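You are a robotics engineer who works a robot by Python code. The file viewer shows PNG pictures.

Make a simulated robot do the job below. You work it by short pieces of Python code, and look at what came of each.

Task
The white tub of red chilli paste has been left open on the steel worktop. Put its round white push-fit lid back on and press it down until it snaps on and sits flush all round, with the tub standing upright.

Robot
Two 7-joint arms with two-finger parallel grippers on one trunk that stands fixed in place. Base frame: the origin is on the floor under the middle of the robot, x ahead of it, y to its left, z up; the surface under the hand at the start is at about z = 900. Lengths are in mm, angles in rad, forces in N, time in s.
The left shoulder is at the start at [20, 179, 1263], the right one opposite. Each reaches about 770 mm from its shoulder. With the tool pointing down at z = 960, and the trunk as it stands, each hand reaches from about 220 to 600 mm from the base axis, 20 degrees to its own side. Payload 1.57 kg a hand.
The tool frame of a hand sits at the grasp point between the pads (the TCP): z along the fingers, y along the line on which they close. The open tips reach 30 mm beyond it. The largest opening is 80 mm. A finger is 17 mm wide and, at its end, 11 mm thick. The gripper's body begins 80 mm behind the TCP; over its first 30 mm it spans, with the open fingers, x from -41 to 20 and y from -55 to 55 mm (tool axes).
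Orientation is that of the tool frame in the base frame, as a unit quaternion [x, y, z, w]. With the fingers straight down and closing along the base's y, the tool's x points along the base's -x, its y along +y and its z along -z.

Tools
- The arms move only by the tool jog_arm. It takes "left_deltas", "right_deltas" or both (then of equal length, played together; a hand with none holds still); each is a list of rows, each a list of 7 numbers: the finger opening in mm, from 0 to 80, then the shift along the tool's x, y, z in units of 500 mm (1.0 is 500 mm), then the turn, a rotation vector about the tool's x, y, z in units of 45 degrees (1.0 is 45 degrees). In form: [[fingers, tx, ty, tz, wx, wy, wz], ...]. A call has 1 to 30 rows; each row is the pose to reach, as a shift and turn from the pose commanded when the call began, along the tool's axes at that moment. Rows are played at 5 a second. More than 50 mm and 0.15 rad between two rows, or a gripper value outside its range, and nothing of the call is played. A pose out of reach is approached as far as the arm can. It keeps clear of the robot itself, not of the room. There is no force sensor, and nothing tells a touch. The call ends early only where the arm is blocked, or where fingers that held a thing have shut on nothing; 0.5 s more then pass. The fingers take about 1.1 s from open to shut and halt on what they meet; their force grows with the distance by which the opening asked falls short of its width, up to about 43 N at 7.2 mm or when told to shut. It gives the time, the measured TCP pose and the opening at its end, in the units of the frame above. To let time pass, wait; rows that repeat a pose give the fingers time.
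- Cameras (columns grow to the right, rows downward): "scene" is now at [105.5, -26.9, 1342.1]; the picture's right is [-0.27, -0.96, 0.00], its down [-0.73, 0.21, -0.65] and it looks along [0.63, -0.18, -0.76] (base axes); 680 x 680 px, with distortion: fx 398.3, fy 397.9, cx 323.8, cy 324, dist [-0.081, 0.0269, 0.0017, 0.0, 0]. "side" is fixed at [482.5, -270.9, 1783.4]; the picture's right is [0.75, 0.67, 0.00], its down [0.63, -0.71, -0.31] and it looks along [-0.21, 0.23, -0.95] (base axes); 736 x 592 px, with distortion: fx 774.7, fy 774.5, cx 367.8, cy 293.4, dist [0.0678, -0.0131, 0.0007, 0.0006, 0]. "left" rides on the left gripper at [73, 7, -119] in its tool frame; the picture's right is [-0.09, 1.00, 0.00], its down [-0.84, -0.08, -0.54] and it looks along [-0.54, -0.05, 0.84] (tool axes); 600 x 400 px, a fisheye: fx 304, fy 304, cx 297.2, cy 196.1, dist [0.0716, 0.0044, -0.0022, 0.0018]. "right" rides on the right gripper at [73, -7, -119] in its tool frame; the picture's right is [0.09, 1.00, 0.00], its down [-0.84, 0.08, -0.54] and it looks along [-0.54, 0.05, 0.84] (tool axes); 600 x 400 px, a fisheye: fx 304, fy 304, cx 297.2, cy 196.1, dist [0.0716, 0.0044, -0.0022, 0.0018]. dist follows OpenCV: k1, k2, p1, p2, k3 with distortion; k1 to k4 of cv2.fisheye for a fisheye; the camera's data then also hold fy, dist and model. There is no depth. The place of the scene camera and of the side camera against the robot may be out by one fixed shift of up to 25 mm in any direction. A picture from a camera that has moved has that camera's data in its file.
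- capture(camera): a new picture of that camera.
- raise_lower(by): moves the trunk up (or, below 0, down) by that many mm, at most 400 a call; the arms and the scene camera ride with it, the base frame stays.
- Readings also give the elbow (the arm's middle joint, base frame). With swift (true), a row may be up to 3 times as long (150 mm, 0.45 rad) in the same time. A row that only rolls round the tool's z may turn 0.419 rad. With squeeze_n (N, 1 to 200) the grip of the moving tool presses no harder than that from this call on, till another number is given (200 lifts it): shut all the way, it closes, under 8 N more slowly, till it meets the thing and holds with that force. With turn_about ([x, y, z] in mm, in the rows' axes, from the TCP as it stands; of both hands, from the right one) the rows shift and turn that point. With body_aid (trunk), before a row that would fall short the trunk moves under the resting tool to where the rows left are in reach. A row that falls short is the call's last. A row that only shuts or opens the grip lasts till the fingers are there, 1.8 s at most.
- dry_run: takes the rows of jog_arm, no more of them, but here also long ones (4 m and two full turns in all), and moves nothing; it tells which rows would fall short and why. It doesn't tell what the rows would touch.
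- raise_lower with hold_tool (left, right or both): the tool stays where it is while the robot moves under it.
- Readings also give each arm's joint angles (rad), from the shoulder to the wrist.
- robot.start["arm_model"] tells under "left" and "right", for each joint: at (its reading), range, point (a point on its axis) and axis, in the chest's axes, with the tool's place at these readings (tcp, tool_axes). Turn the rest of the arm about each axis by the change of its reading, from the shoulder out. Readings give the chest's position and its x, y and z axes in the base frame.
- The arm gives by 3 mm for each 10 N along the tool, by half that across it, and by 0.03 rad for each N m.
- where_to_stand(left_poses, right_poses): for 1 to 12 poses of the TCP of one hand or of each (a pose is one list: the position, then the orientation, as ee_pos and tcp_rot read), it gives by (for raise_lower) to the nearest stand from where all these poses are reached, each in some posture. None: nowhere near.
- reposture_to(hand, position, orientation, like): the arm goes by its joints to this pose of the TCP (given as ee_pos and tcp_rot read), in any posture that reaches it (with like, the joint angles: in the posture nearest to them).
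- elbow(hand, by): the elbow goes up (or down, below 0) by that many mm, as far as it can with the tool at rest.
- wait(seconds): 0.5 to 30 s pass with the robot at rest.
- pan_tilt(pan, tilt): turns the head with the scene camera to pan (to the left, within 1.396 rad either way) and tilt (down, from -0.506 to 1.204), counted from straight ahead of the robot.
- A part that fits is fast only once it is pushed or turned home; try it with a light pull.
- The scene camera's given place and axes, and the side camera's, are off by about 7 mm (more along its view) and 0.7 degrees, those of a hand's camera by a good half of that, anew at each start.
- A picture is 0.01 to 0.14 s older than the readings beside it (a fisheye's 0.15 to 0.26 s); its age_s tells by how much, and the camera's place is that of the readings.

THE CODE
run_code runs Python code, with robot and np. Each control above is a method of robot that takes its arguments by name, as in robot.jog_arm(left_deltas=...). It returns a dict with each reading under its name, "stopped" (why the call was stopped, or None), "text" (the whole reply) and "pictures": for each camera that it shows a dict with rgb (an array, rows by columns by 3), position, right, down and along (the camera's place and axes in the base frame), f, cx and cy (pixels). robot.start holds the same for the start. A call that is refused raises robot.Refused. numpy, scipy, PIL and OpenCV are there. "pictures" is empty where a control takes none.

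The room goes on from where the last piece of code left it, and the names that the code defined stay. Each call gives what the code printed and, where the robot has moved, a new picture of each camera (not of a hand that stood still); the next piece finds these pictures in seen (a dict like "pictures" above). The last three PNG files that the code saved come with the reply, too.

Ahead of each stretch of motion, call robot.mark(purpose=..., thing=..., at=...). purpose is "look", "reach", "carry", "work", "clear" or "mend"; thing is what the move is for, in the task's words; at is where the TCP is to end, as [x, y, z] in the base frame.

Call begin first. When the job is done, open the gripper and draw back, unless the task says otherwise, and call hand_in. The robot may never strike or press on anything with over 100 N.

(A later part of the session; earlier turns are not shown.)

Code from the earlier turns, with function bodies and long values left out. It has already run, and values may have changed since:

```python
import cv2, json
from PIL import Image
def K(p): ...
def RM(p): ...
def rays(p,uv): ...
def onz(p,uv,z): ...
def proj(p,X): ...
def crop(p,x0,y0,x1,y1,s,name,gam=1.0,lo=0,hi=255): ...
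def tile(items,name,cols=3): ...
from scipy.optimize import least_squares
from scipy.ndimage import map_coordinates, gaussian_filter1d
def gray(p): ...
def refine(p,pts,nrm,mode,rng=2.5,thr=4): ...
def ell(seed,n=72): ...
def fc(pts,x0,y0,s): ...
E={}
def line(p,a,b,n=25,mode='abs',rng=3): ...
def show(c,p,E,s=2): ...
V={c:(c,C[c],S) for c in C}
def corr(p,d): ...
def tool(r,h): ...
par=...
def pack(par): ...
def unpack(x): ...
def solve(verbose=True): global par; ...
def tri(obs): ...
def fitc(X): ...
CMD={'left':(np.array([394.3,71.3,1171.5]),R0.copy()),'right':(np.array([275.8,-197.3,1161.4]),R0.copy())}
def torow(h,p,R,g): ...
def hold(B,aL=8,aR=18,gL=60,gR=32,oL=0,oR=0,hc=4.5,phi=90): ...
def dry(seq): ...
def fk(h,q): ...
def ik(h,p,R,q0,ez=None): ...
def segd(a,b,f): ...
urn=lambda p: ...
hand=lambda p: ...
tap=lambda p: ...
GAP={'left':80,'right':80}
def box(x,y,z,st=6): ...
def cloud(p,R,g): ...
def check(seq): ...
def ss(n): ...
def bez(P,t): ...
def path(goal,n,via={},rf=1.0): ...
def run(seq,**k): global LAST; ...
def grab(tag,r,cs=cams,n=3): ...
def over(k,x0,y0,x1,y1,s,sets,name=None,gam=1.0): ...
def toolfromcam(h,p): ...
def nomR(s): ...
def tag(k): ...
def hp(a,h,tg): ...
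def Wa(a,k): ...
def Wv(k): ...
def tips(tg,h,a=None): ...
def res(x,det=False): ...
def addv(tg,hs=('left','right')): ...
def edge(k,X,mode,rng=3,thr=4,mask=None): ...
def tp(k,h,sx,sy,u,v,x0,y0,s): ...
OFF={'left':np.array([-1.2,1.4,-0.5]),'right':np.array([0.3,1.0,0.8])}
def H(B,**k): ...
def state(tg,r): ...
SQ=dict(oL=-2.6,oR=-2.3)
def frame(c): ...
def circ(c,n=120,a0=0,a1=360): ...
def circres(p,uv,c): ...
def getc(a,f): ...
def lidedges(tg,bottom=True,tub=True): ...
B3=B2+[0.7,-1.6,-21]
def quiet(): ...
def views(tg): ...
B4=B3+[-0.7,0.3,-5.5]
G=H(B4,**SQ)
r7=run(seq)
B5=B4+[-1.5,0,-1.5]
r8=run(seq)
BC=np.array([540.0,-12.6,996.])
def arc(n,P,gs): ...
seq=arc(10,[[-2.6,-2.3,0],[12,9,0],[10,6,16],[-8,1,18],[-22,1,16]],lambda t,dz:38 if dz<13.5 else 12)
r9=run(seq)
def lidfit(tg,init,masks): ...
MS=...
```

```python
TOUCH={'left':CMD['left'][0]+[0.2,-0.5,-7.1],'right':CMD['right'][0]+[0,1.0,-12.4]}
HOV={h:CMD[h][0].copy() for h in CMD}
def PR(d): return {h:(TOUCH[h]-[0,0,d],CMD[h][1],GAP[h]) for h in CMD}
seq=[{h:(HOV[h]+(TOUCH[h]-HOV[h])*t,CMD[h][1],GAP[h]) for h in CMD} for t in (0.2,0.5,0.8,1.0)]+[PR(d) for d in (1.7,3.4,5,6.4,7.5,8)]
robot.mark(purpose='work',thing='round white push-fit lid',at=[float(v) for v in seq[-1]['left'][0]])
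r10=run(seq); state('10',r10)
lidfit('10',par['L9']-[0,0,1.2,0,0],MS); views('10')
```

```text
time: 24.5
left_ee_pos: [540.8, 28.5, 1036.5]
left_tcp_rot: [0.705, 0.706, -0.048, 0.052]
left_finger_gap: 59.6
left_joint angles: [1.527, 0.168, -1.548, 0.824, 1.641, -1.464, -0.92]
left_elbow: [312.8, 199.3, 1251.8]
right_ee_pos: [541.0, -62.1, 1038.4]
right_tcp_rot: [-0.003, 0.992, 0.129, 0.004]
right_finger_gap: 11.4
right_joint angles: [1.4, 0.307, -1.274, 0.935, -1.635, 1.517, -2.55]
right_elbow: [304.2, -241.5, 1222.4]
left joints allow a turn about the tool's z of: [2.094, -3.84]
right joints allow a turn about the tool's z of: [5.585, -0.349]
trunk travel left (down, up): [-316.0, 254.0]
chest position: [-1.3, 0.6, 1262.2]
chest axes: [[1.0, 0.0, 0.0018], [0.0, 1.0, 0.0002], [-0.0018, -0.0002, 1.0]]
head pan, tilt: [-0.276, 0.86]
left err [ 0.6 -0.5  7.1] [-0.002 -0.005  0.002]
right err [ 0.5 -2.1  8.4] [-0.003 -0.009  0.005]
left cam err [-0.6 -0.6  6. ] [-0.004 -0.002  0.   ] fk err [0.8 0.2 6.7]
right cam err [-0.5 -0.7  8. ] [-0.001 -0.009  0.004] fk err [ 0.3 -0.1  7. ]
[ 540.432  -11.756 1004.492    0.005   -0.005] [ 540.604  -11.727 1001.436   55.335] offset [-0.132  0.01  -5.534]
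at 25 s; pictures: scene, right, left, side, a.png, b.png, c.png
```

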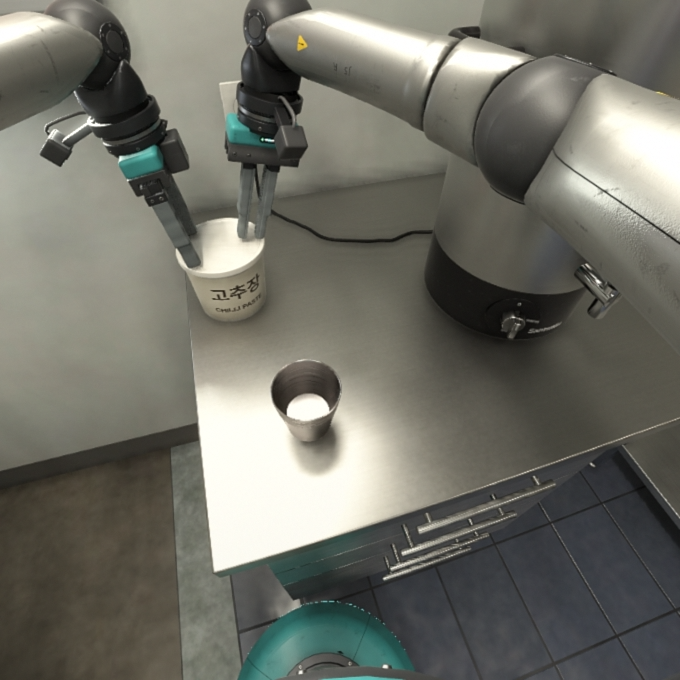

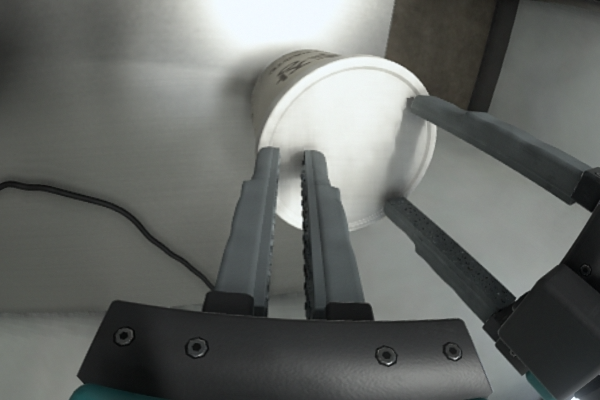

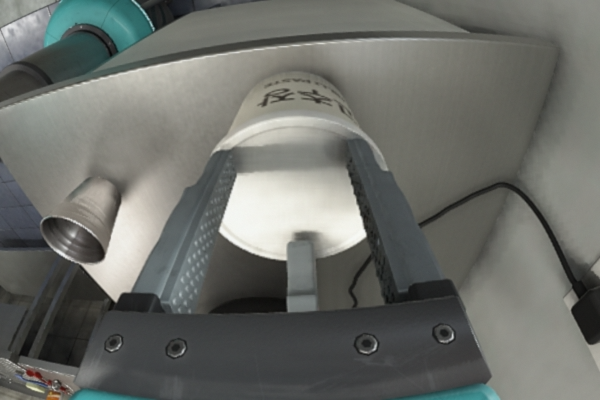

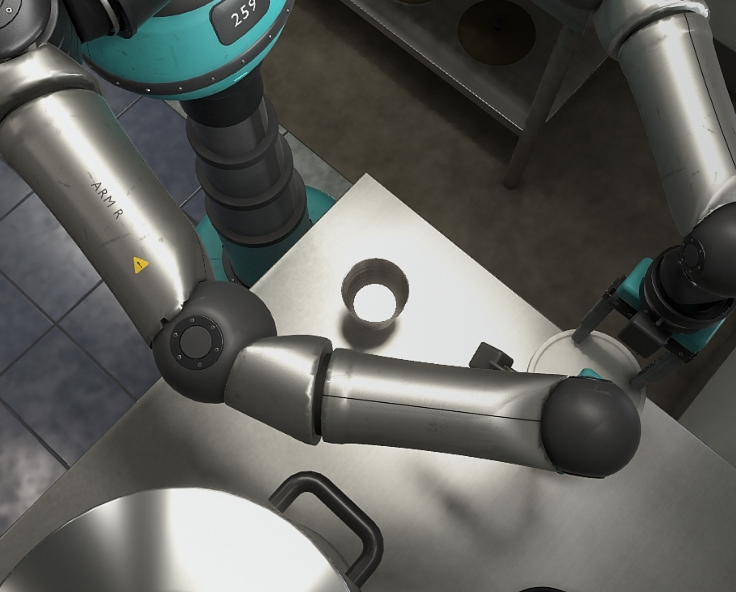

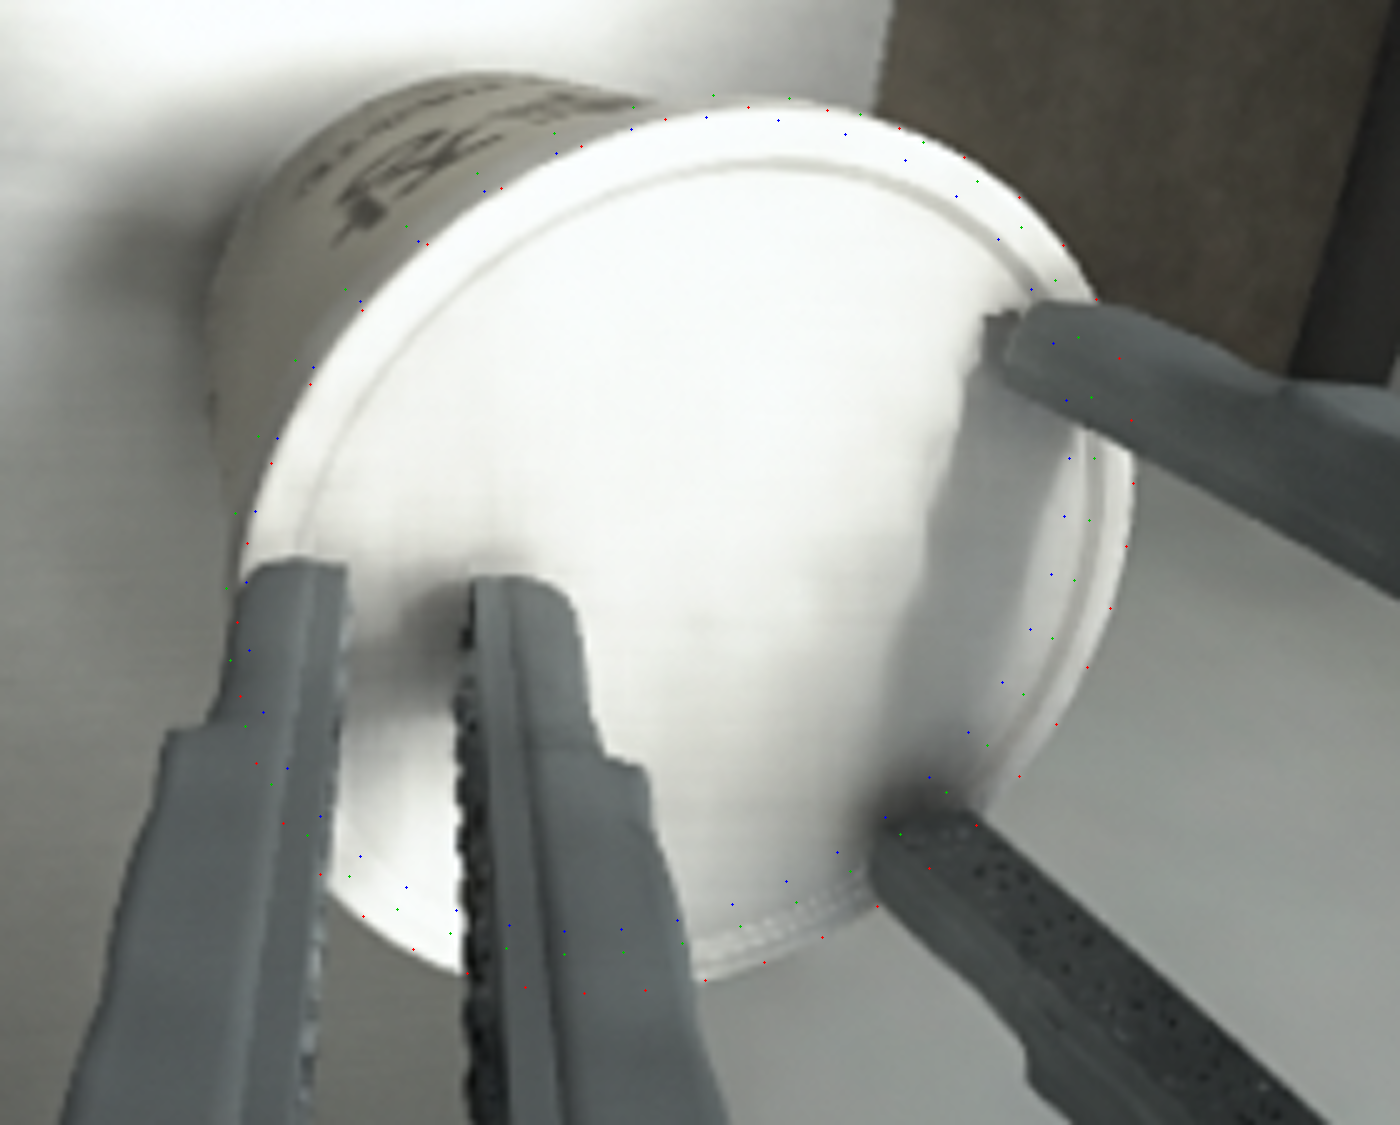

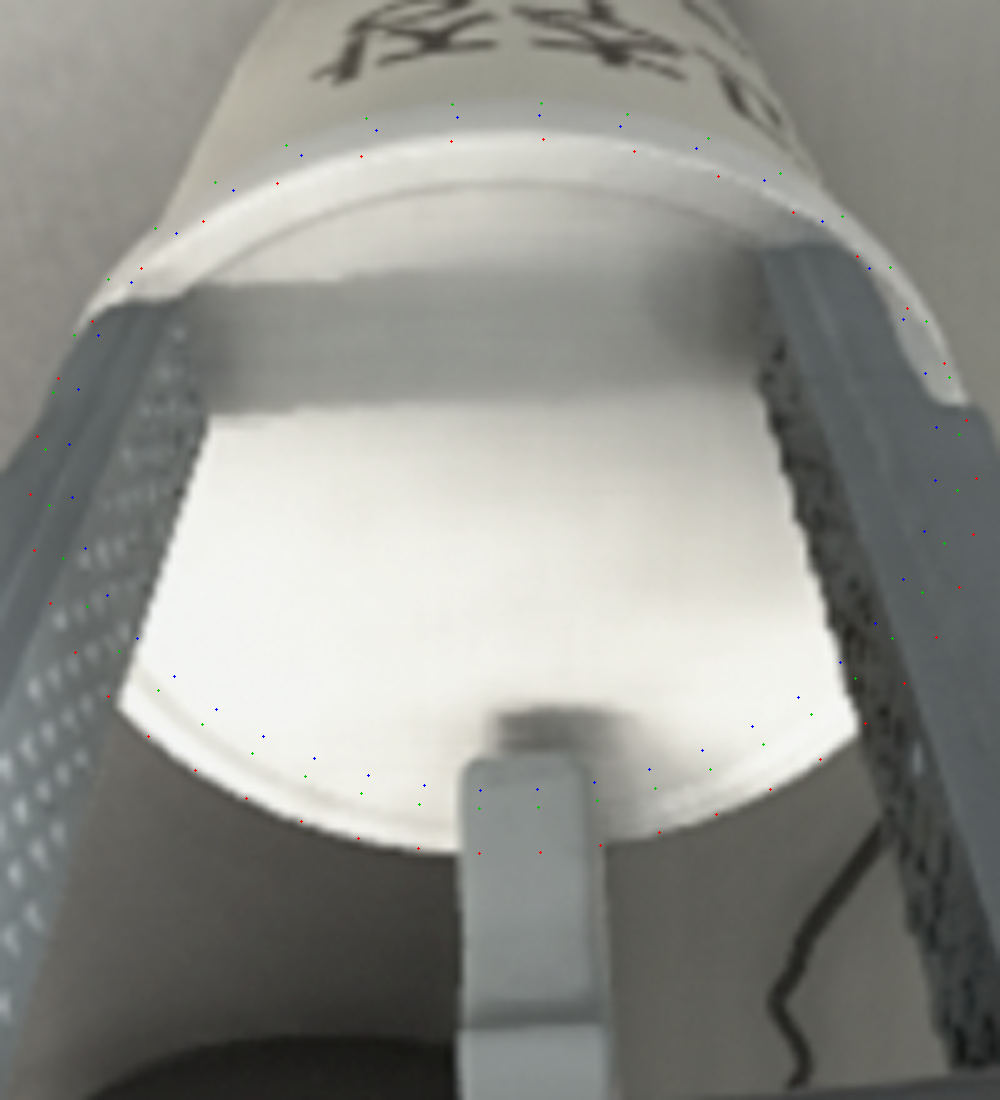

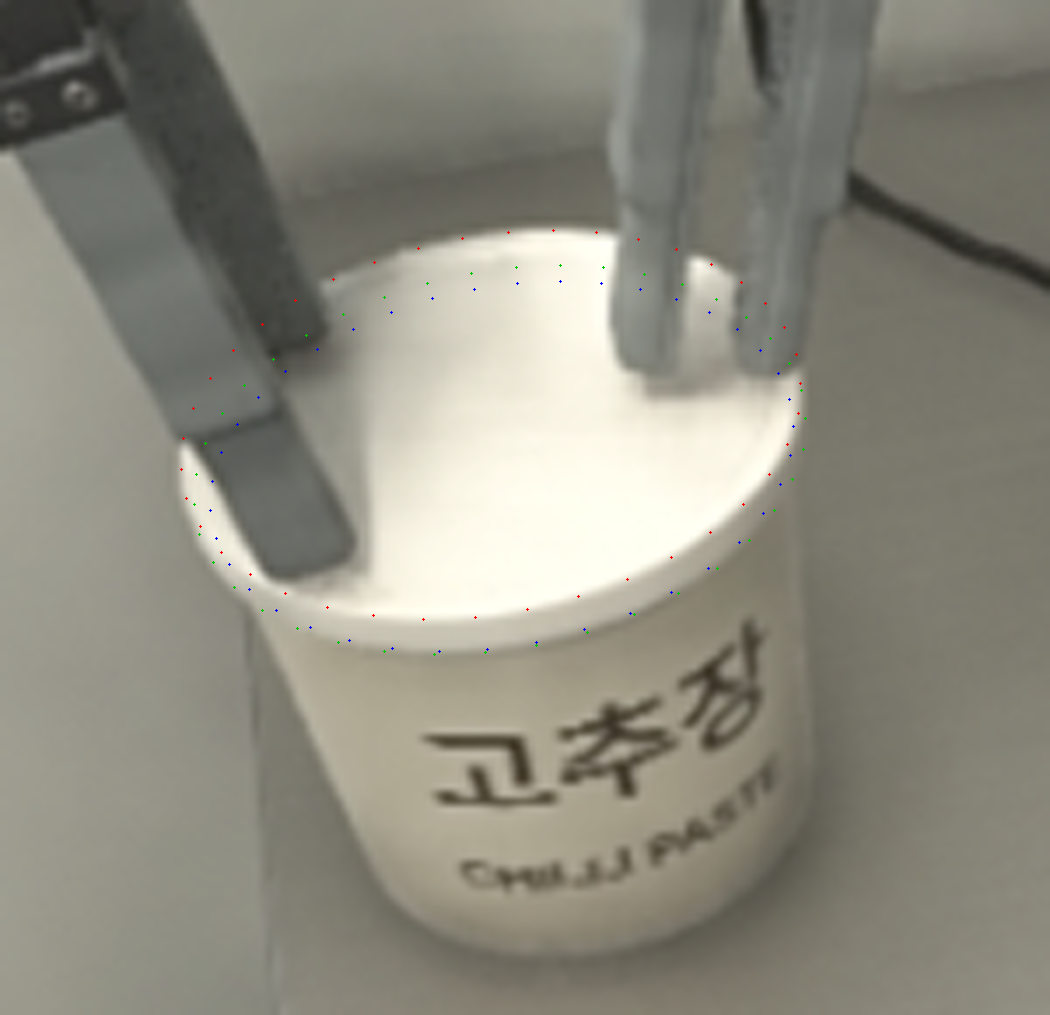

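```python
def shift(k0,k1,x0,y0,x1,y1,only_y=False):
    a=cv2.GaussianBlur(gray(V[k0][1]),(0,0),0.7); b=cv2.GaussianBlur(gray(V[k1][1]),(0,0),0.7); yy,xx=np.mgrid[y0:y1,x0:x1]
    f=lambda p:(map_coordinates(b,[yy+p[1],xx+(0 if only_y else p[0])],order=3)*p[2]+p[3]-a[yy,xx]).ravel()
    return least_squares(f,[0.01,0.01,1,0],diff_step=1e-2).x[:2]
def rep(t0,t1):
    print(t0,t1,'label',shift('scene'+t0,'scene'+t1,208,284,250,316),'lid near',shift('scene'+t0,'scene'+t1,206,269,222,276,True),'lid far',shift('scene'+t0,'scene'+t1,218,213,233,221,True),
      'side',shift('side'+t0,'side'+t1,528,326,572,362))
rep('9','10')
def strip(tgs,name):
    Image.fromarray(np.vstack([cv2.resize(V['scene'+t][1]['rgb'][245:295,170:275],None,fx=9,fy=9,interpolation=cv2.INTER_CUBIC) for t in tgs])).save(name)
strip(['5','9','10'],'a.png')
w=Wv('scene10'); print(proj(w,[[483,-11,1005],[483,-11,1004],[598,-11,1005],[598,-11,1004]])); w=Wv('side10'); print(proj(w,[[485,5,1005],[485,5,1004]]))
```

```text
9 10 label [-0.041 -0.22 ] lid near [0.01  0.457] lid far [0.01  0.889] side [-0.259  0.279]
[[224.025 270.559]
 [224.185 271.161]
 [215.152 218.989]
 [215.299 219.575]]
[[551.823 337.094]
 [551.598 337.344]]
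at 25 s; pictures: a.png
```

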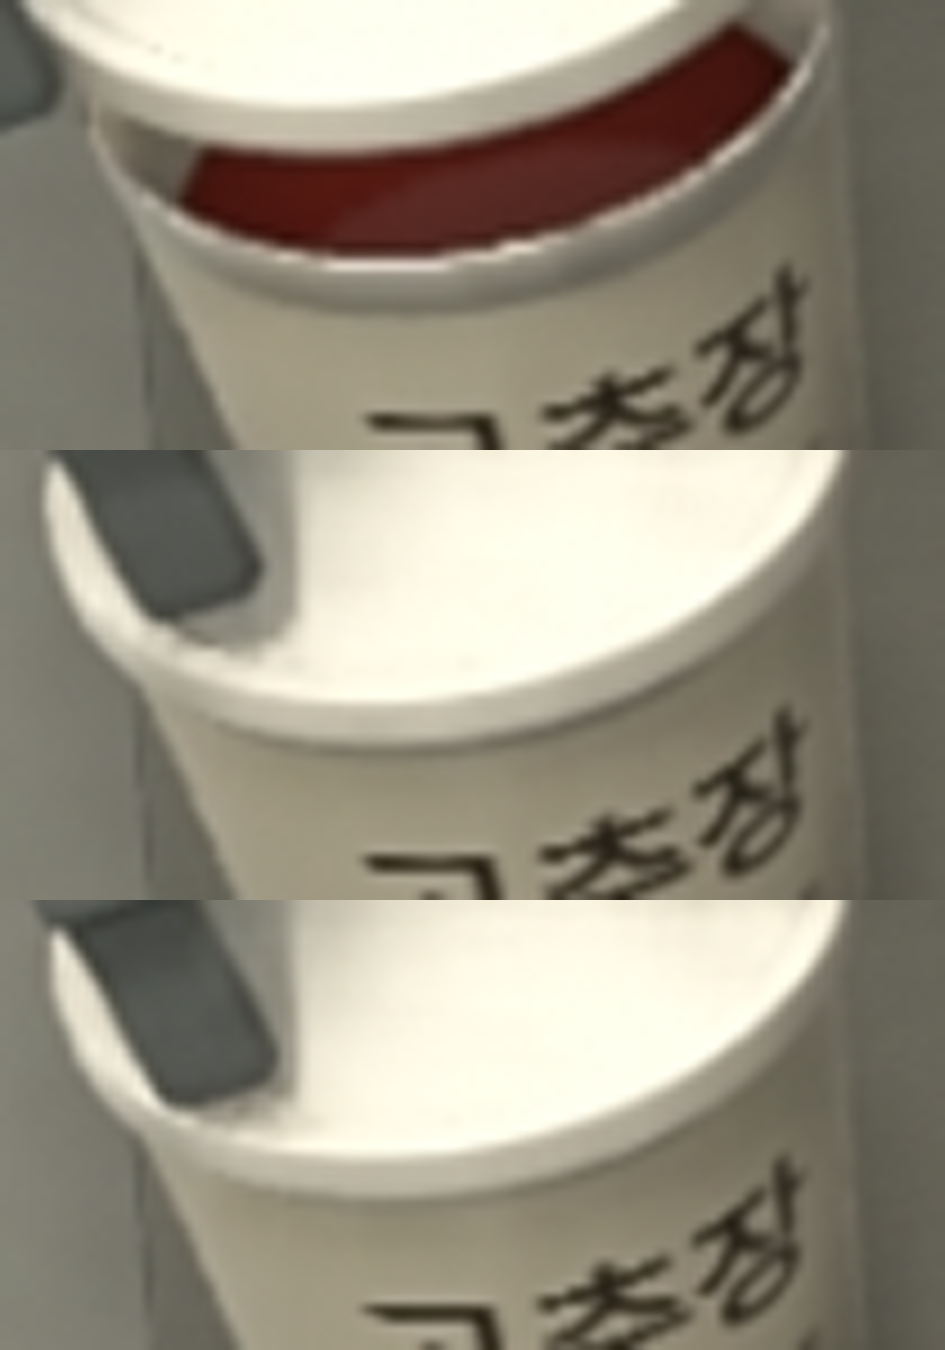

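```python
seq=[PR(d) for d in (9,10,10.6)]
robot.mark(purpose='work',thing='round white push-fit lid',at=[float(v) for v in seq[-1]['left'][0]])
r11=run(seq); state('11',r11)
rep('10','11'); rep('9','11'); strip(['9','10','11'],'a.png')
```

```text
time: 25.2
left_ee_pos: [540.7, 28.5, 1036.5]
left_tcp_rot: [0.705, 0.706, -0.048, 0.052]
left_finger_gap: 59.6
left_joint angles: [1.525, 0.171, -1.546, 0.829, 1.639, -1.463, -0.918]
left_elbow: [313.5, 203.0, 1248.5]
right_ee_pos: [541.1, -62.0, 1037.9]
right_tcp_rot: [-0.003, 0.992, 0.129, 0.004]
right_finger_gap: 11.5
right_joint angles: [1.4, 0.305, -1.274, 0.934, -1.635, 1.515, -2.552]
right_elbow: [299.9, -240.8, 1222.8]
left joints allow a turn about the tool's z of: [2.094, -3.84]
right joints allow a turn about the tool's z of: [5.585, -0.349]
trunk travel left (down, up): [-316.0, 254.0]
chest position: [-1.5, 0.5, 1262.2]
chest axes: [[1.0, 0.0, 0.002], [0.0, 1.0, 0.0002], [-0.002, -0.0002, 1.0]]
head pan, tilt: [-0.276, 0.86]
left err [ 0.5 -0.5  9.7] [-0.002 -0.005  0.002]
right err [ 0.6 -2.  10.5] [-0.003 -0.009  0.005]
left cam err [-0.5 -0.6  9. ] [-0.004 -0.006 -0.   ] fk err [0.3 0.3 8.8]
right cam err [-0.5 -0.6 10.1] [-0.002 -0.008  0.005] fk err [0.3 0.9 9.6]
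10 11 label [-0.052 -0.017] lid near [ 0.01  -0.004] lid far [ 0.01  -0.032] side [-0.005 -0.027]
9 11 label [-0.092 -0.239] lid near [0.01  0.453] lid far [0.01  0.855] side [-0.252  0.245]
at 25 s; pictures: scene, side, a.png
```

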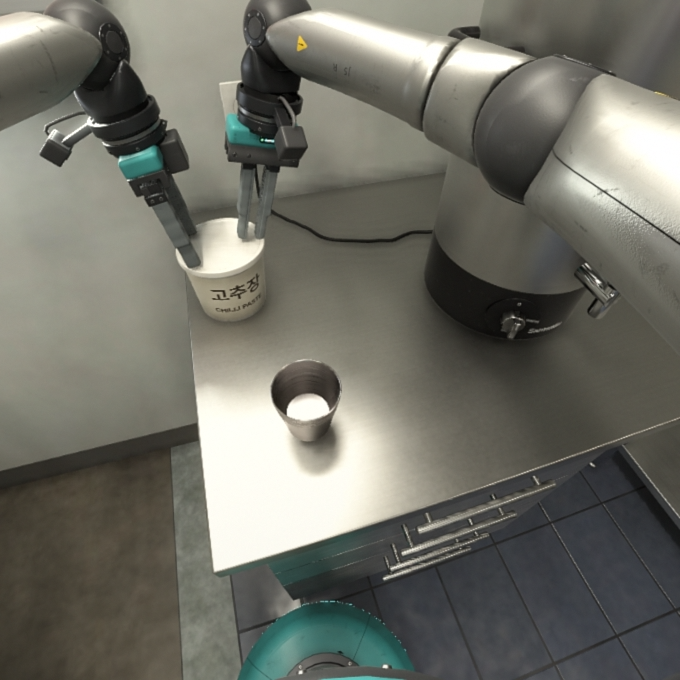

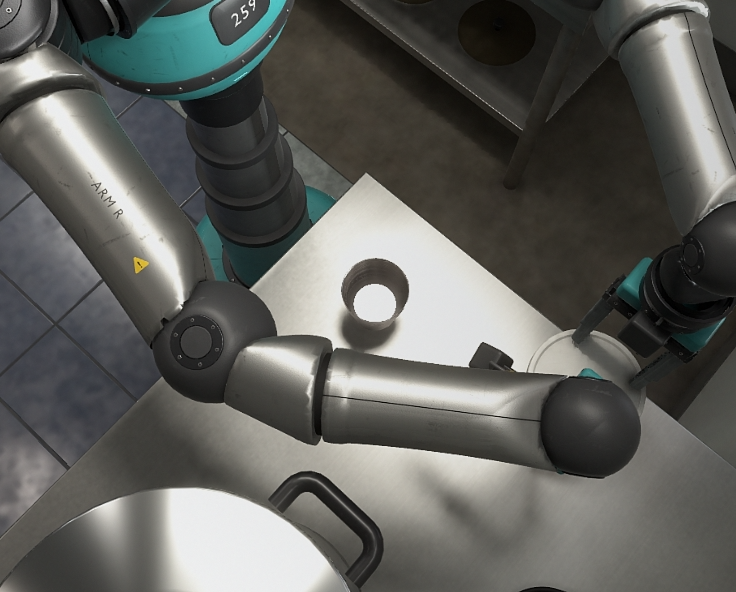

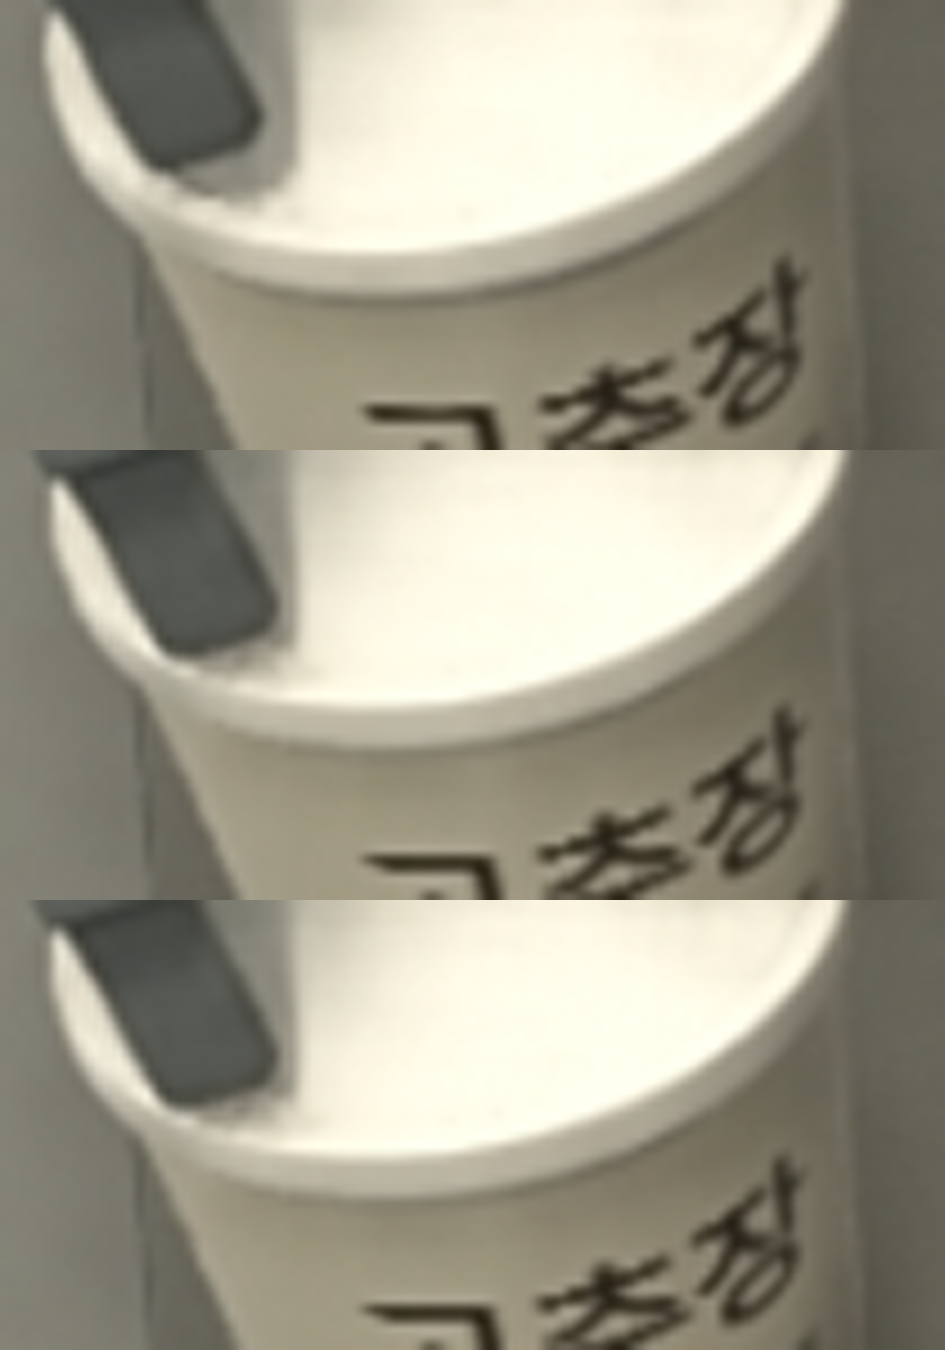

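```python
BC=np.array([540.0,-12.6,996.])
def S_(oL,oR,dzL,dzR,g):
    a=H(BC+[0,0,dzL],oL=oL)['left']; b=H(BC+[0,0,dzR],oR=oR)['right']; return {'left':a,'right':(b[0],b[1],g)}
print(S_(-22.5,0,-1.7,-7,12),CMD['left'][0],CMD['right'][0])
K_=[(-22.5,0,2,-3,12),(-22.5,0,8,3,12),(-20,1,13,10,12),(-12,3,15,14,38),(-3,4,15,15,38),(4,5,13,14,38),(6,5,8,9,38),(5,4.5,3,3,38),(3.5,3.5,0,0,38)]
seq=[S_(*k) for k in K_]
robot.mark(purpose='reach',thing='round white push-fit lid',at=[float(v) for v in seq[-1]['left'][0]])
r12=run(seq); state('12',r12)
rep('9','12'); rep('11','12'); strip(['9','11','12'],'a.png')
for h in CMD:
    T=tips('12',h); print(h,T,np.hypot(*(T[:,:2]-par['L10'][:2]).T))
```

```text
{'left': (array([ 540.   ,   28.953, 1026.829]), array([[ 0.   ,  1.   ,  0.   ],
       [ 0.99 ,  0.   , -0.139],
       [-0.139,  0.   , -0.99 ]]), 60), 'right': (array([ 540.5  ,  -60.012, 1027.395]), array([[-1.   ,  0.   ,  0.   ],
       [ 0.   ,  0.966,  0.259],
       [ 0.   ,  0.259, -0.966]]), 12)} [ 540.2     28.953 1026.829] [ 540.5    -60.012 1027.395]
time: 27.4
left_ee_pos: [541.7, 54.5, 1028.8]
left_tcp_rot: [0.705, 0.706, -0.048, 0.051]
left_finger_gap: 59.9
left_joint angles: [1.506, 0.246, -1.532, 0.89, 1.62, -1.463, -0.934]
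left_elbow: [308.6, 222.0, 1244.4]
right_ee_pos: [541.6, -64.6, 1034.0]
right_tcp_rot: [-0.001, 0.992, 0.129, 0.002]
right_finger_gap: 37.7
right_joint angles: [1.396, 0.318, -1.278, 0.944, -1.634, 1.517, -2.552]
right_elbow: [298.6, -245.4, 1220.6]
left joints allow a turn about the tool's z of: [1.92, -3.84]
right joints allow a turn about the tool's z of: [5.585, -0.349]
trunk travel left (down, up): [-316.0, 254.0]
chest position: [0.1, -0.1, 1261.9]
chest axes: [[1.0, 0.0, -0.0001], [0.0, 1.0, 0.0001], [0.0001, -0.0001, 1.0]]
head pan, tilt: [-0.276, 0.86]
left err [ 1.7 -0.5  0.3] [-0.001 -0.004  0.002]
right err [ 1.1 -1.1 -0.4] [-0.003 -0.004  0.002]
left cam err [ 2.1 -0.3 -0.5] [-0.001 -0.002 -0.002] fk err [ 1.2 -0.6  0.2]
right cam err [-0.3 -0.6  0.9] [-0.006 -0.003  0.005] fk err [ 0.5 -1.6 -0.3]
9 12 label [-0.014  0.019] lid near [0.01  0.508] lid far [0.01  0.608] side [0.122 0.101]
11 12 label [0.076 0.257] lid near [0.01 0.05] lid far [ 0.01  -0.235] side [ 0.152 -0.108]
left [[ 572.778   58.174  998.131]
 [ 511.179   58.172  997.948]
 [ 572.772   42.693 1000.321]
 [ 511.173   42.692 1000.138]] [77.049 75.8   63.33  61.811]
right [[ 533.096  -37.79  1011.034]
 [ 533.252  -75.896 1001.019]
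 [ 548.73   -37.74  1011.088]
 [ 548.886  -75.846 1001.074]] [27.048 64.541 27.277 64.645]
at 27 s; pictures: scene, right, left, side, a.png
```

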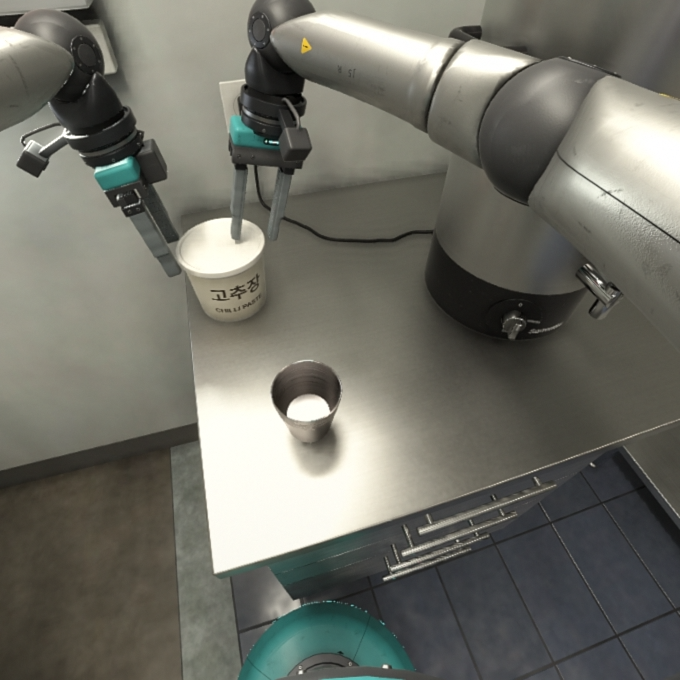

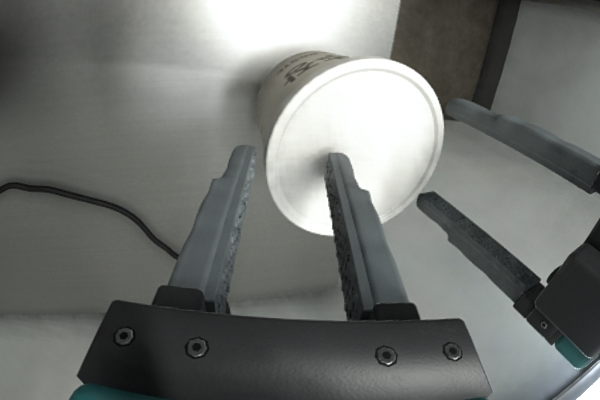

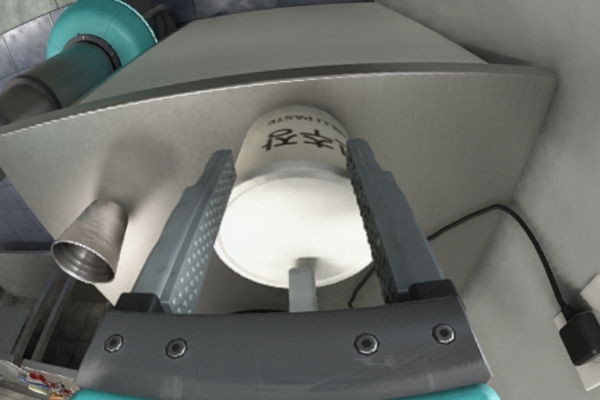

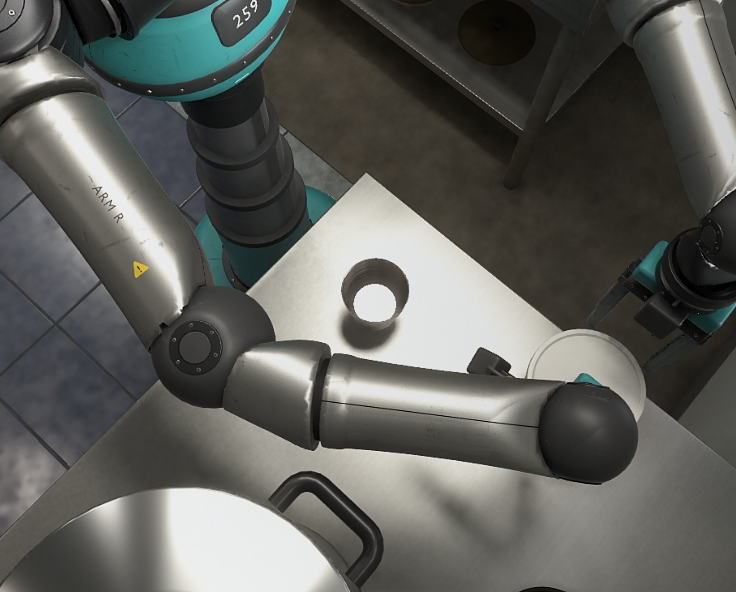

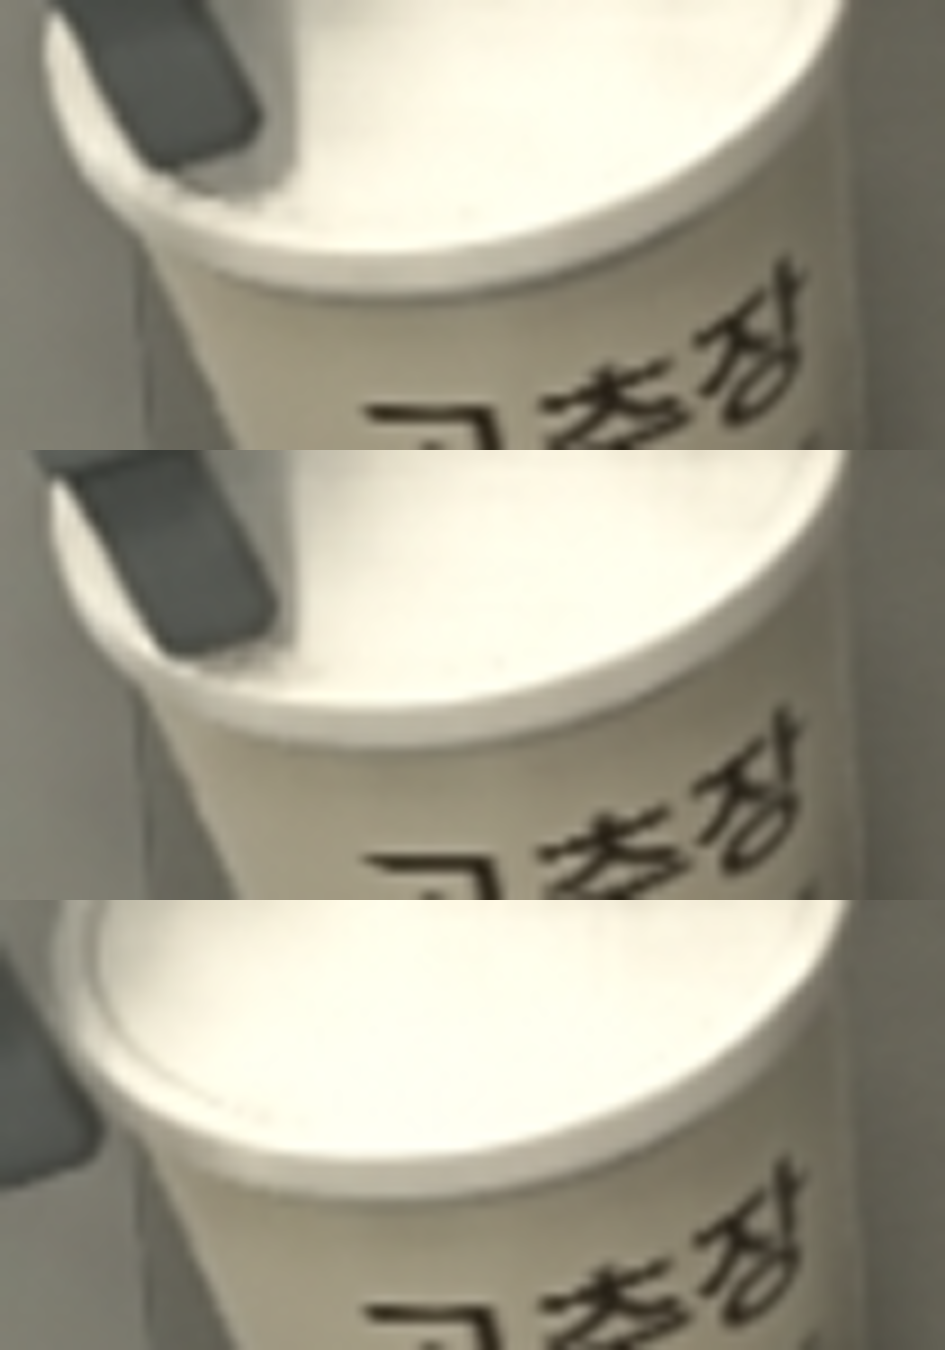

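```python
BP=np.array([539.2,-12.6,996.])
seq=path(H(BP,**SQ),4)+[H(BP+[0,0,d],**SQ) for d in (0.8,2.2,3.6,4.5)]
robot.mark(purpose='work',thing='round white push-fit lid',at=[float(v) for v in seq[-1]['left'][0]])
r13=run(seq); state('13',r13)
rep('12','13'); print('background',shift('scene12','scene13',255,185,266,215),shift('scene12','scene13',290,215,380,250),'tub foot',shift('scene12','scene13',220,317,245,328,True))
Image.fromarray(np.hstack([cv2.resize(V['scene'+t][1]['rgb'][205:335,170:285],None,fx=6,fy=6,interpolation=cv2.INTER_CUBIC) for t in ('12','13')])).save('a.png')
```

```text
time: 29.3
left_ee_pos: [540.2, 52.0, 1030.7]
left_tcp_rot: [0.704, 0.707, -0.045, 0.045]
left_finger_gap: 60.6
left_joint angles: [1.511, 0.236, -1.532, 0.892, 1.613, -1.475, -0.916]
left_elbow: [307.8, 217.7, 1245.0]
right_ee_pos: [539.6, -59.8, 1036.1]
right_tcp_rot: [0.0, 0.992, 0.124, 0.0]
right_finger_gap: 38.5
right_joint angles: [1.401, 0.307, -1.281, 0.946, -1.637, 1.524, -2.532]
right_elbow: [301.4, -241.4, 1222.7]
left joints allow a turn about the tool's z of: [2.094, -3.84]
right joints allow a turn about the tool's z of: [5.585, -0.349]
trunk travel left (down, up): [-316.0, 254.0]
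chest position: [0.5, -0.1, 1261.8]
chest axes: [[1.0, 0.0, -0.0004], [0.0, 1.0, 0.0001], [0.0004, -0.0001, 1.0]]
head pan, tilt: [-0.276, 0.86]
left err [ 1.   3.1 -2.3] [0.012 0.    0.004]
right err [-0.1 -2.1 -2.8] [-0.013  0.     0.   ]
left cam err [-0.5  2.  -2.2] [0.011 0.001 0.004] fk err [ 0.9  2.3 -2.1]
right cam err [ 0.9 -2.8 -3.3] [-0.014 -0.001  0.001] fk err [ 0.2 -2.5 -3.1]
12 13 label [-0.351  0.042] lid near [0.01  0.272] lid far [ 0.01  -0.666] side [-0.375 -0.346]
background [ 0.001 -0.094] [ 0.091 -0.02 ] tub foot [ 0.01  -0.352]
at 29 s; pictures: scene, right, left, side, a.png
```

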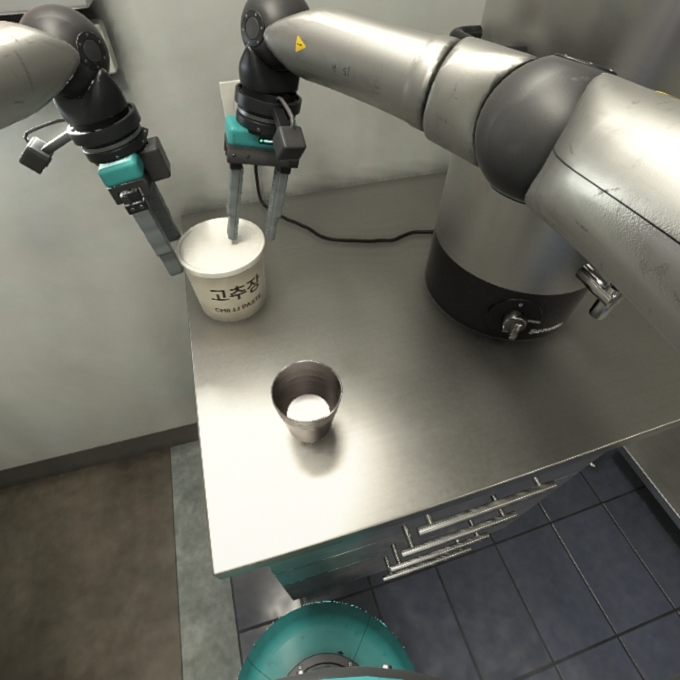

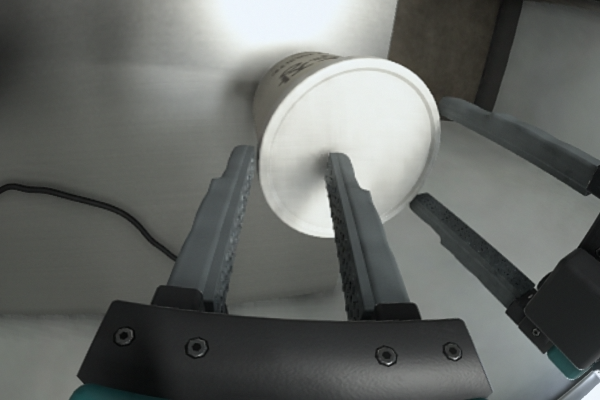

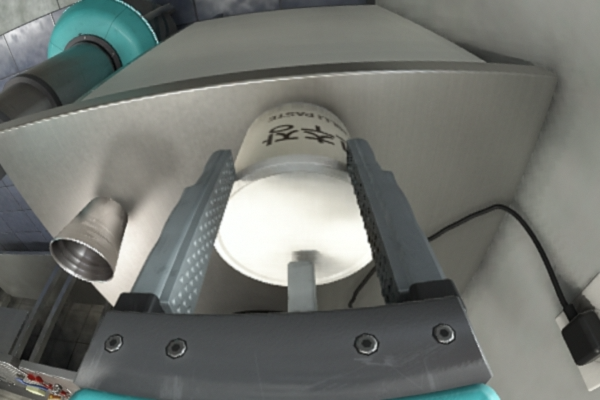

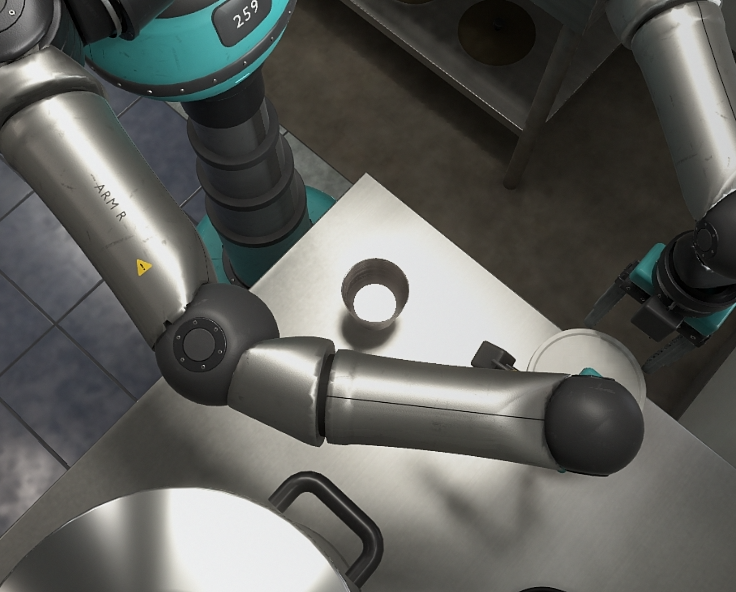

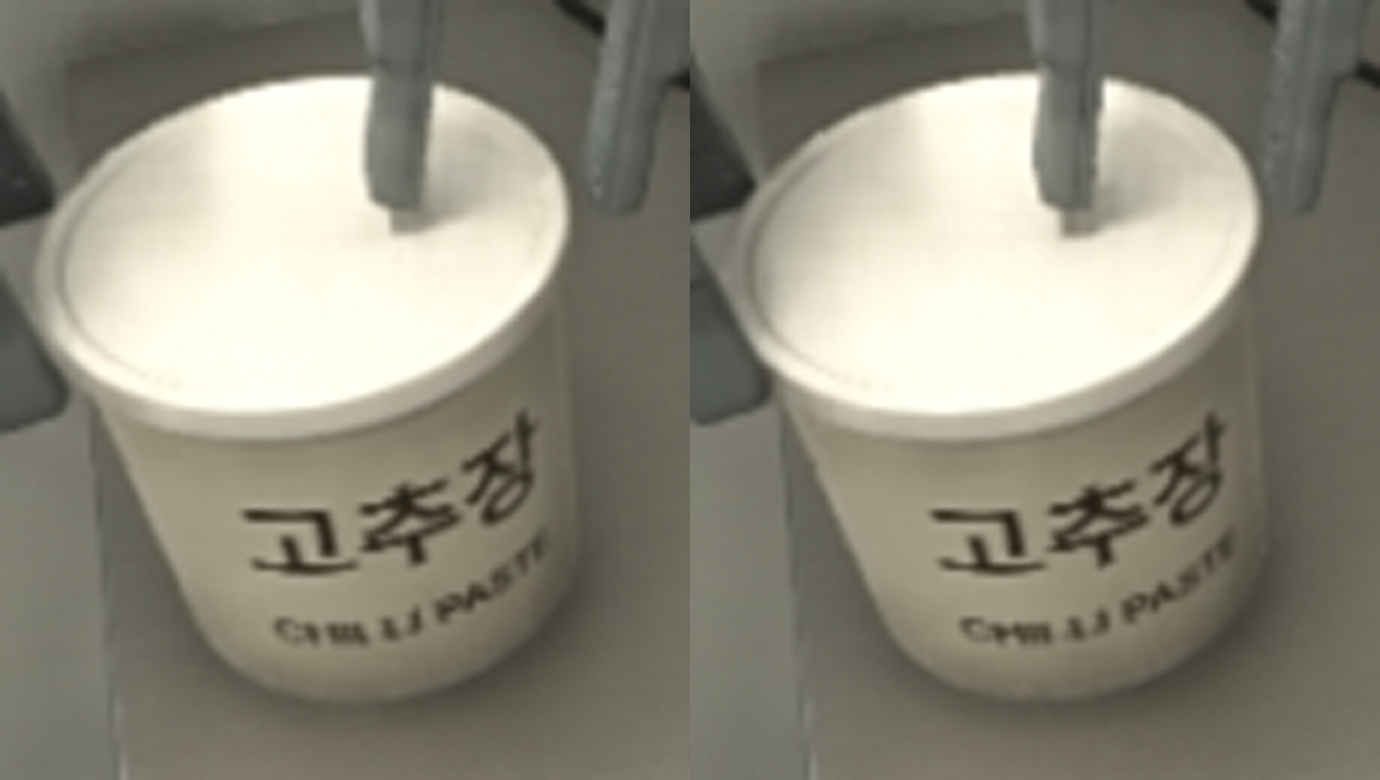

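```python
seq=[H(BP+[0,0,d],**SQ) for d in (5.5,6.8,7.5)]
robot.mark(purpose='work',thing='round white push-fit lid',at=[float(v) for v in seq[-1]['left'][0]])
r14=run(seq); state('14',r14)
rep('13','14'); rep('12','14'); print('background',shift('scene12','scene14',290,215,380,250),'tub foot',shift('scene12','scene14',220,317,245,328,True))
Image.fromarray(np.hstack([cv2.resize(V['scene'+t][1]['rgb'][205:335,170:285],None,fx=6,fy=6,interpolation=cv2.INTER_CUBIC) for t in ('12','14')])).save('a.png')
```

```text
time: 30.3
left_ee_pos: [540.5, 50.9, 1034.1]
left_tcp_rot: [0.705, 0.707, -0.045, 0.045]
left_finger_gap: 60.6
left_joint angles: [1.517, 0.237, -1.531, 0.897, 1.613, -1.48, -0.913]
left_elbow: [310.8, 219.1, 1245.8]
right_ee_pos: [539.9, -60.0, 1040.0]
right_tcp_rot: [0.0, 0.992, 0.124, 0.0]
right_finger_gap: 38.5
right_joint angles: [1.408, 0.309, -1.281, 0.951, -1.635, 1.529, -2.529]
right_elbow: [305.9, -241.3, 1223.6]
left joints allow a turn about the tool's z of: [2.094, -3.84]
right joints allow a turn about the tool's z of: [5.585, -0.349]
trunk travel left (down, up): [-316.0, 254.0]
chest position: [0.5, 0.0, 1261.9]
chest axes: [[1.0, 0.0, -0.0005], [0.0, 1.0, 0.0], [0.0005, 0.0, 1.0]]
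head pan, tilt: [-0.276, 0.86]
left err [ 1.3  2.  -1.9] [0.012 0.    0.003]
right err [ 0.2 -2.3 -1.9] [-0.013  0.     0.   ]
left cam err [ 0.9  2.7 -4.2] [ 0.013 -0.     0.003] fk err [ 0.8  2.2 -1.6]
right cam err [ 0.6 -3.4 -1.9] [-0.015 -0.001  0.001] fk err [ 0.3 -2.6 -2. ]
13 14 label [ 0.565 -1.304] lid near [ 0.01  -0.323] lid far [ 0.01  -2.489] side [-0.29  -0.164]
12 14 label [ 0.213 -1.255] lid near [ 0.01 -0.05] lid far [ 0.01 -3.13] side [-0.657 -0.513]
background [ 0.043 -0.008] tub foot [ 0.01  -1.879]
at 30 s; pictures: scene, right, side, a.png
```

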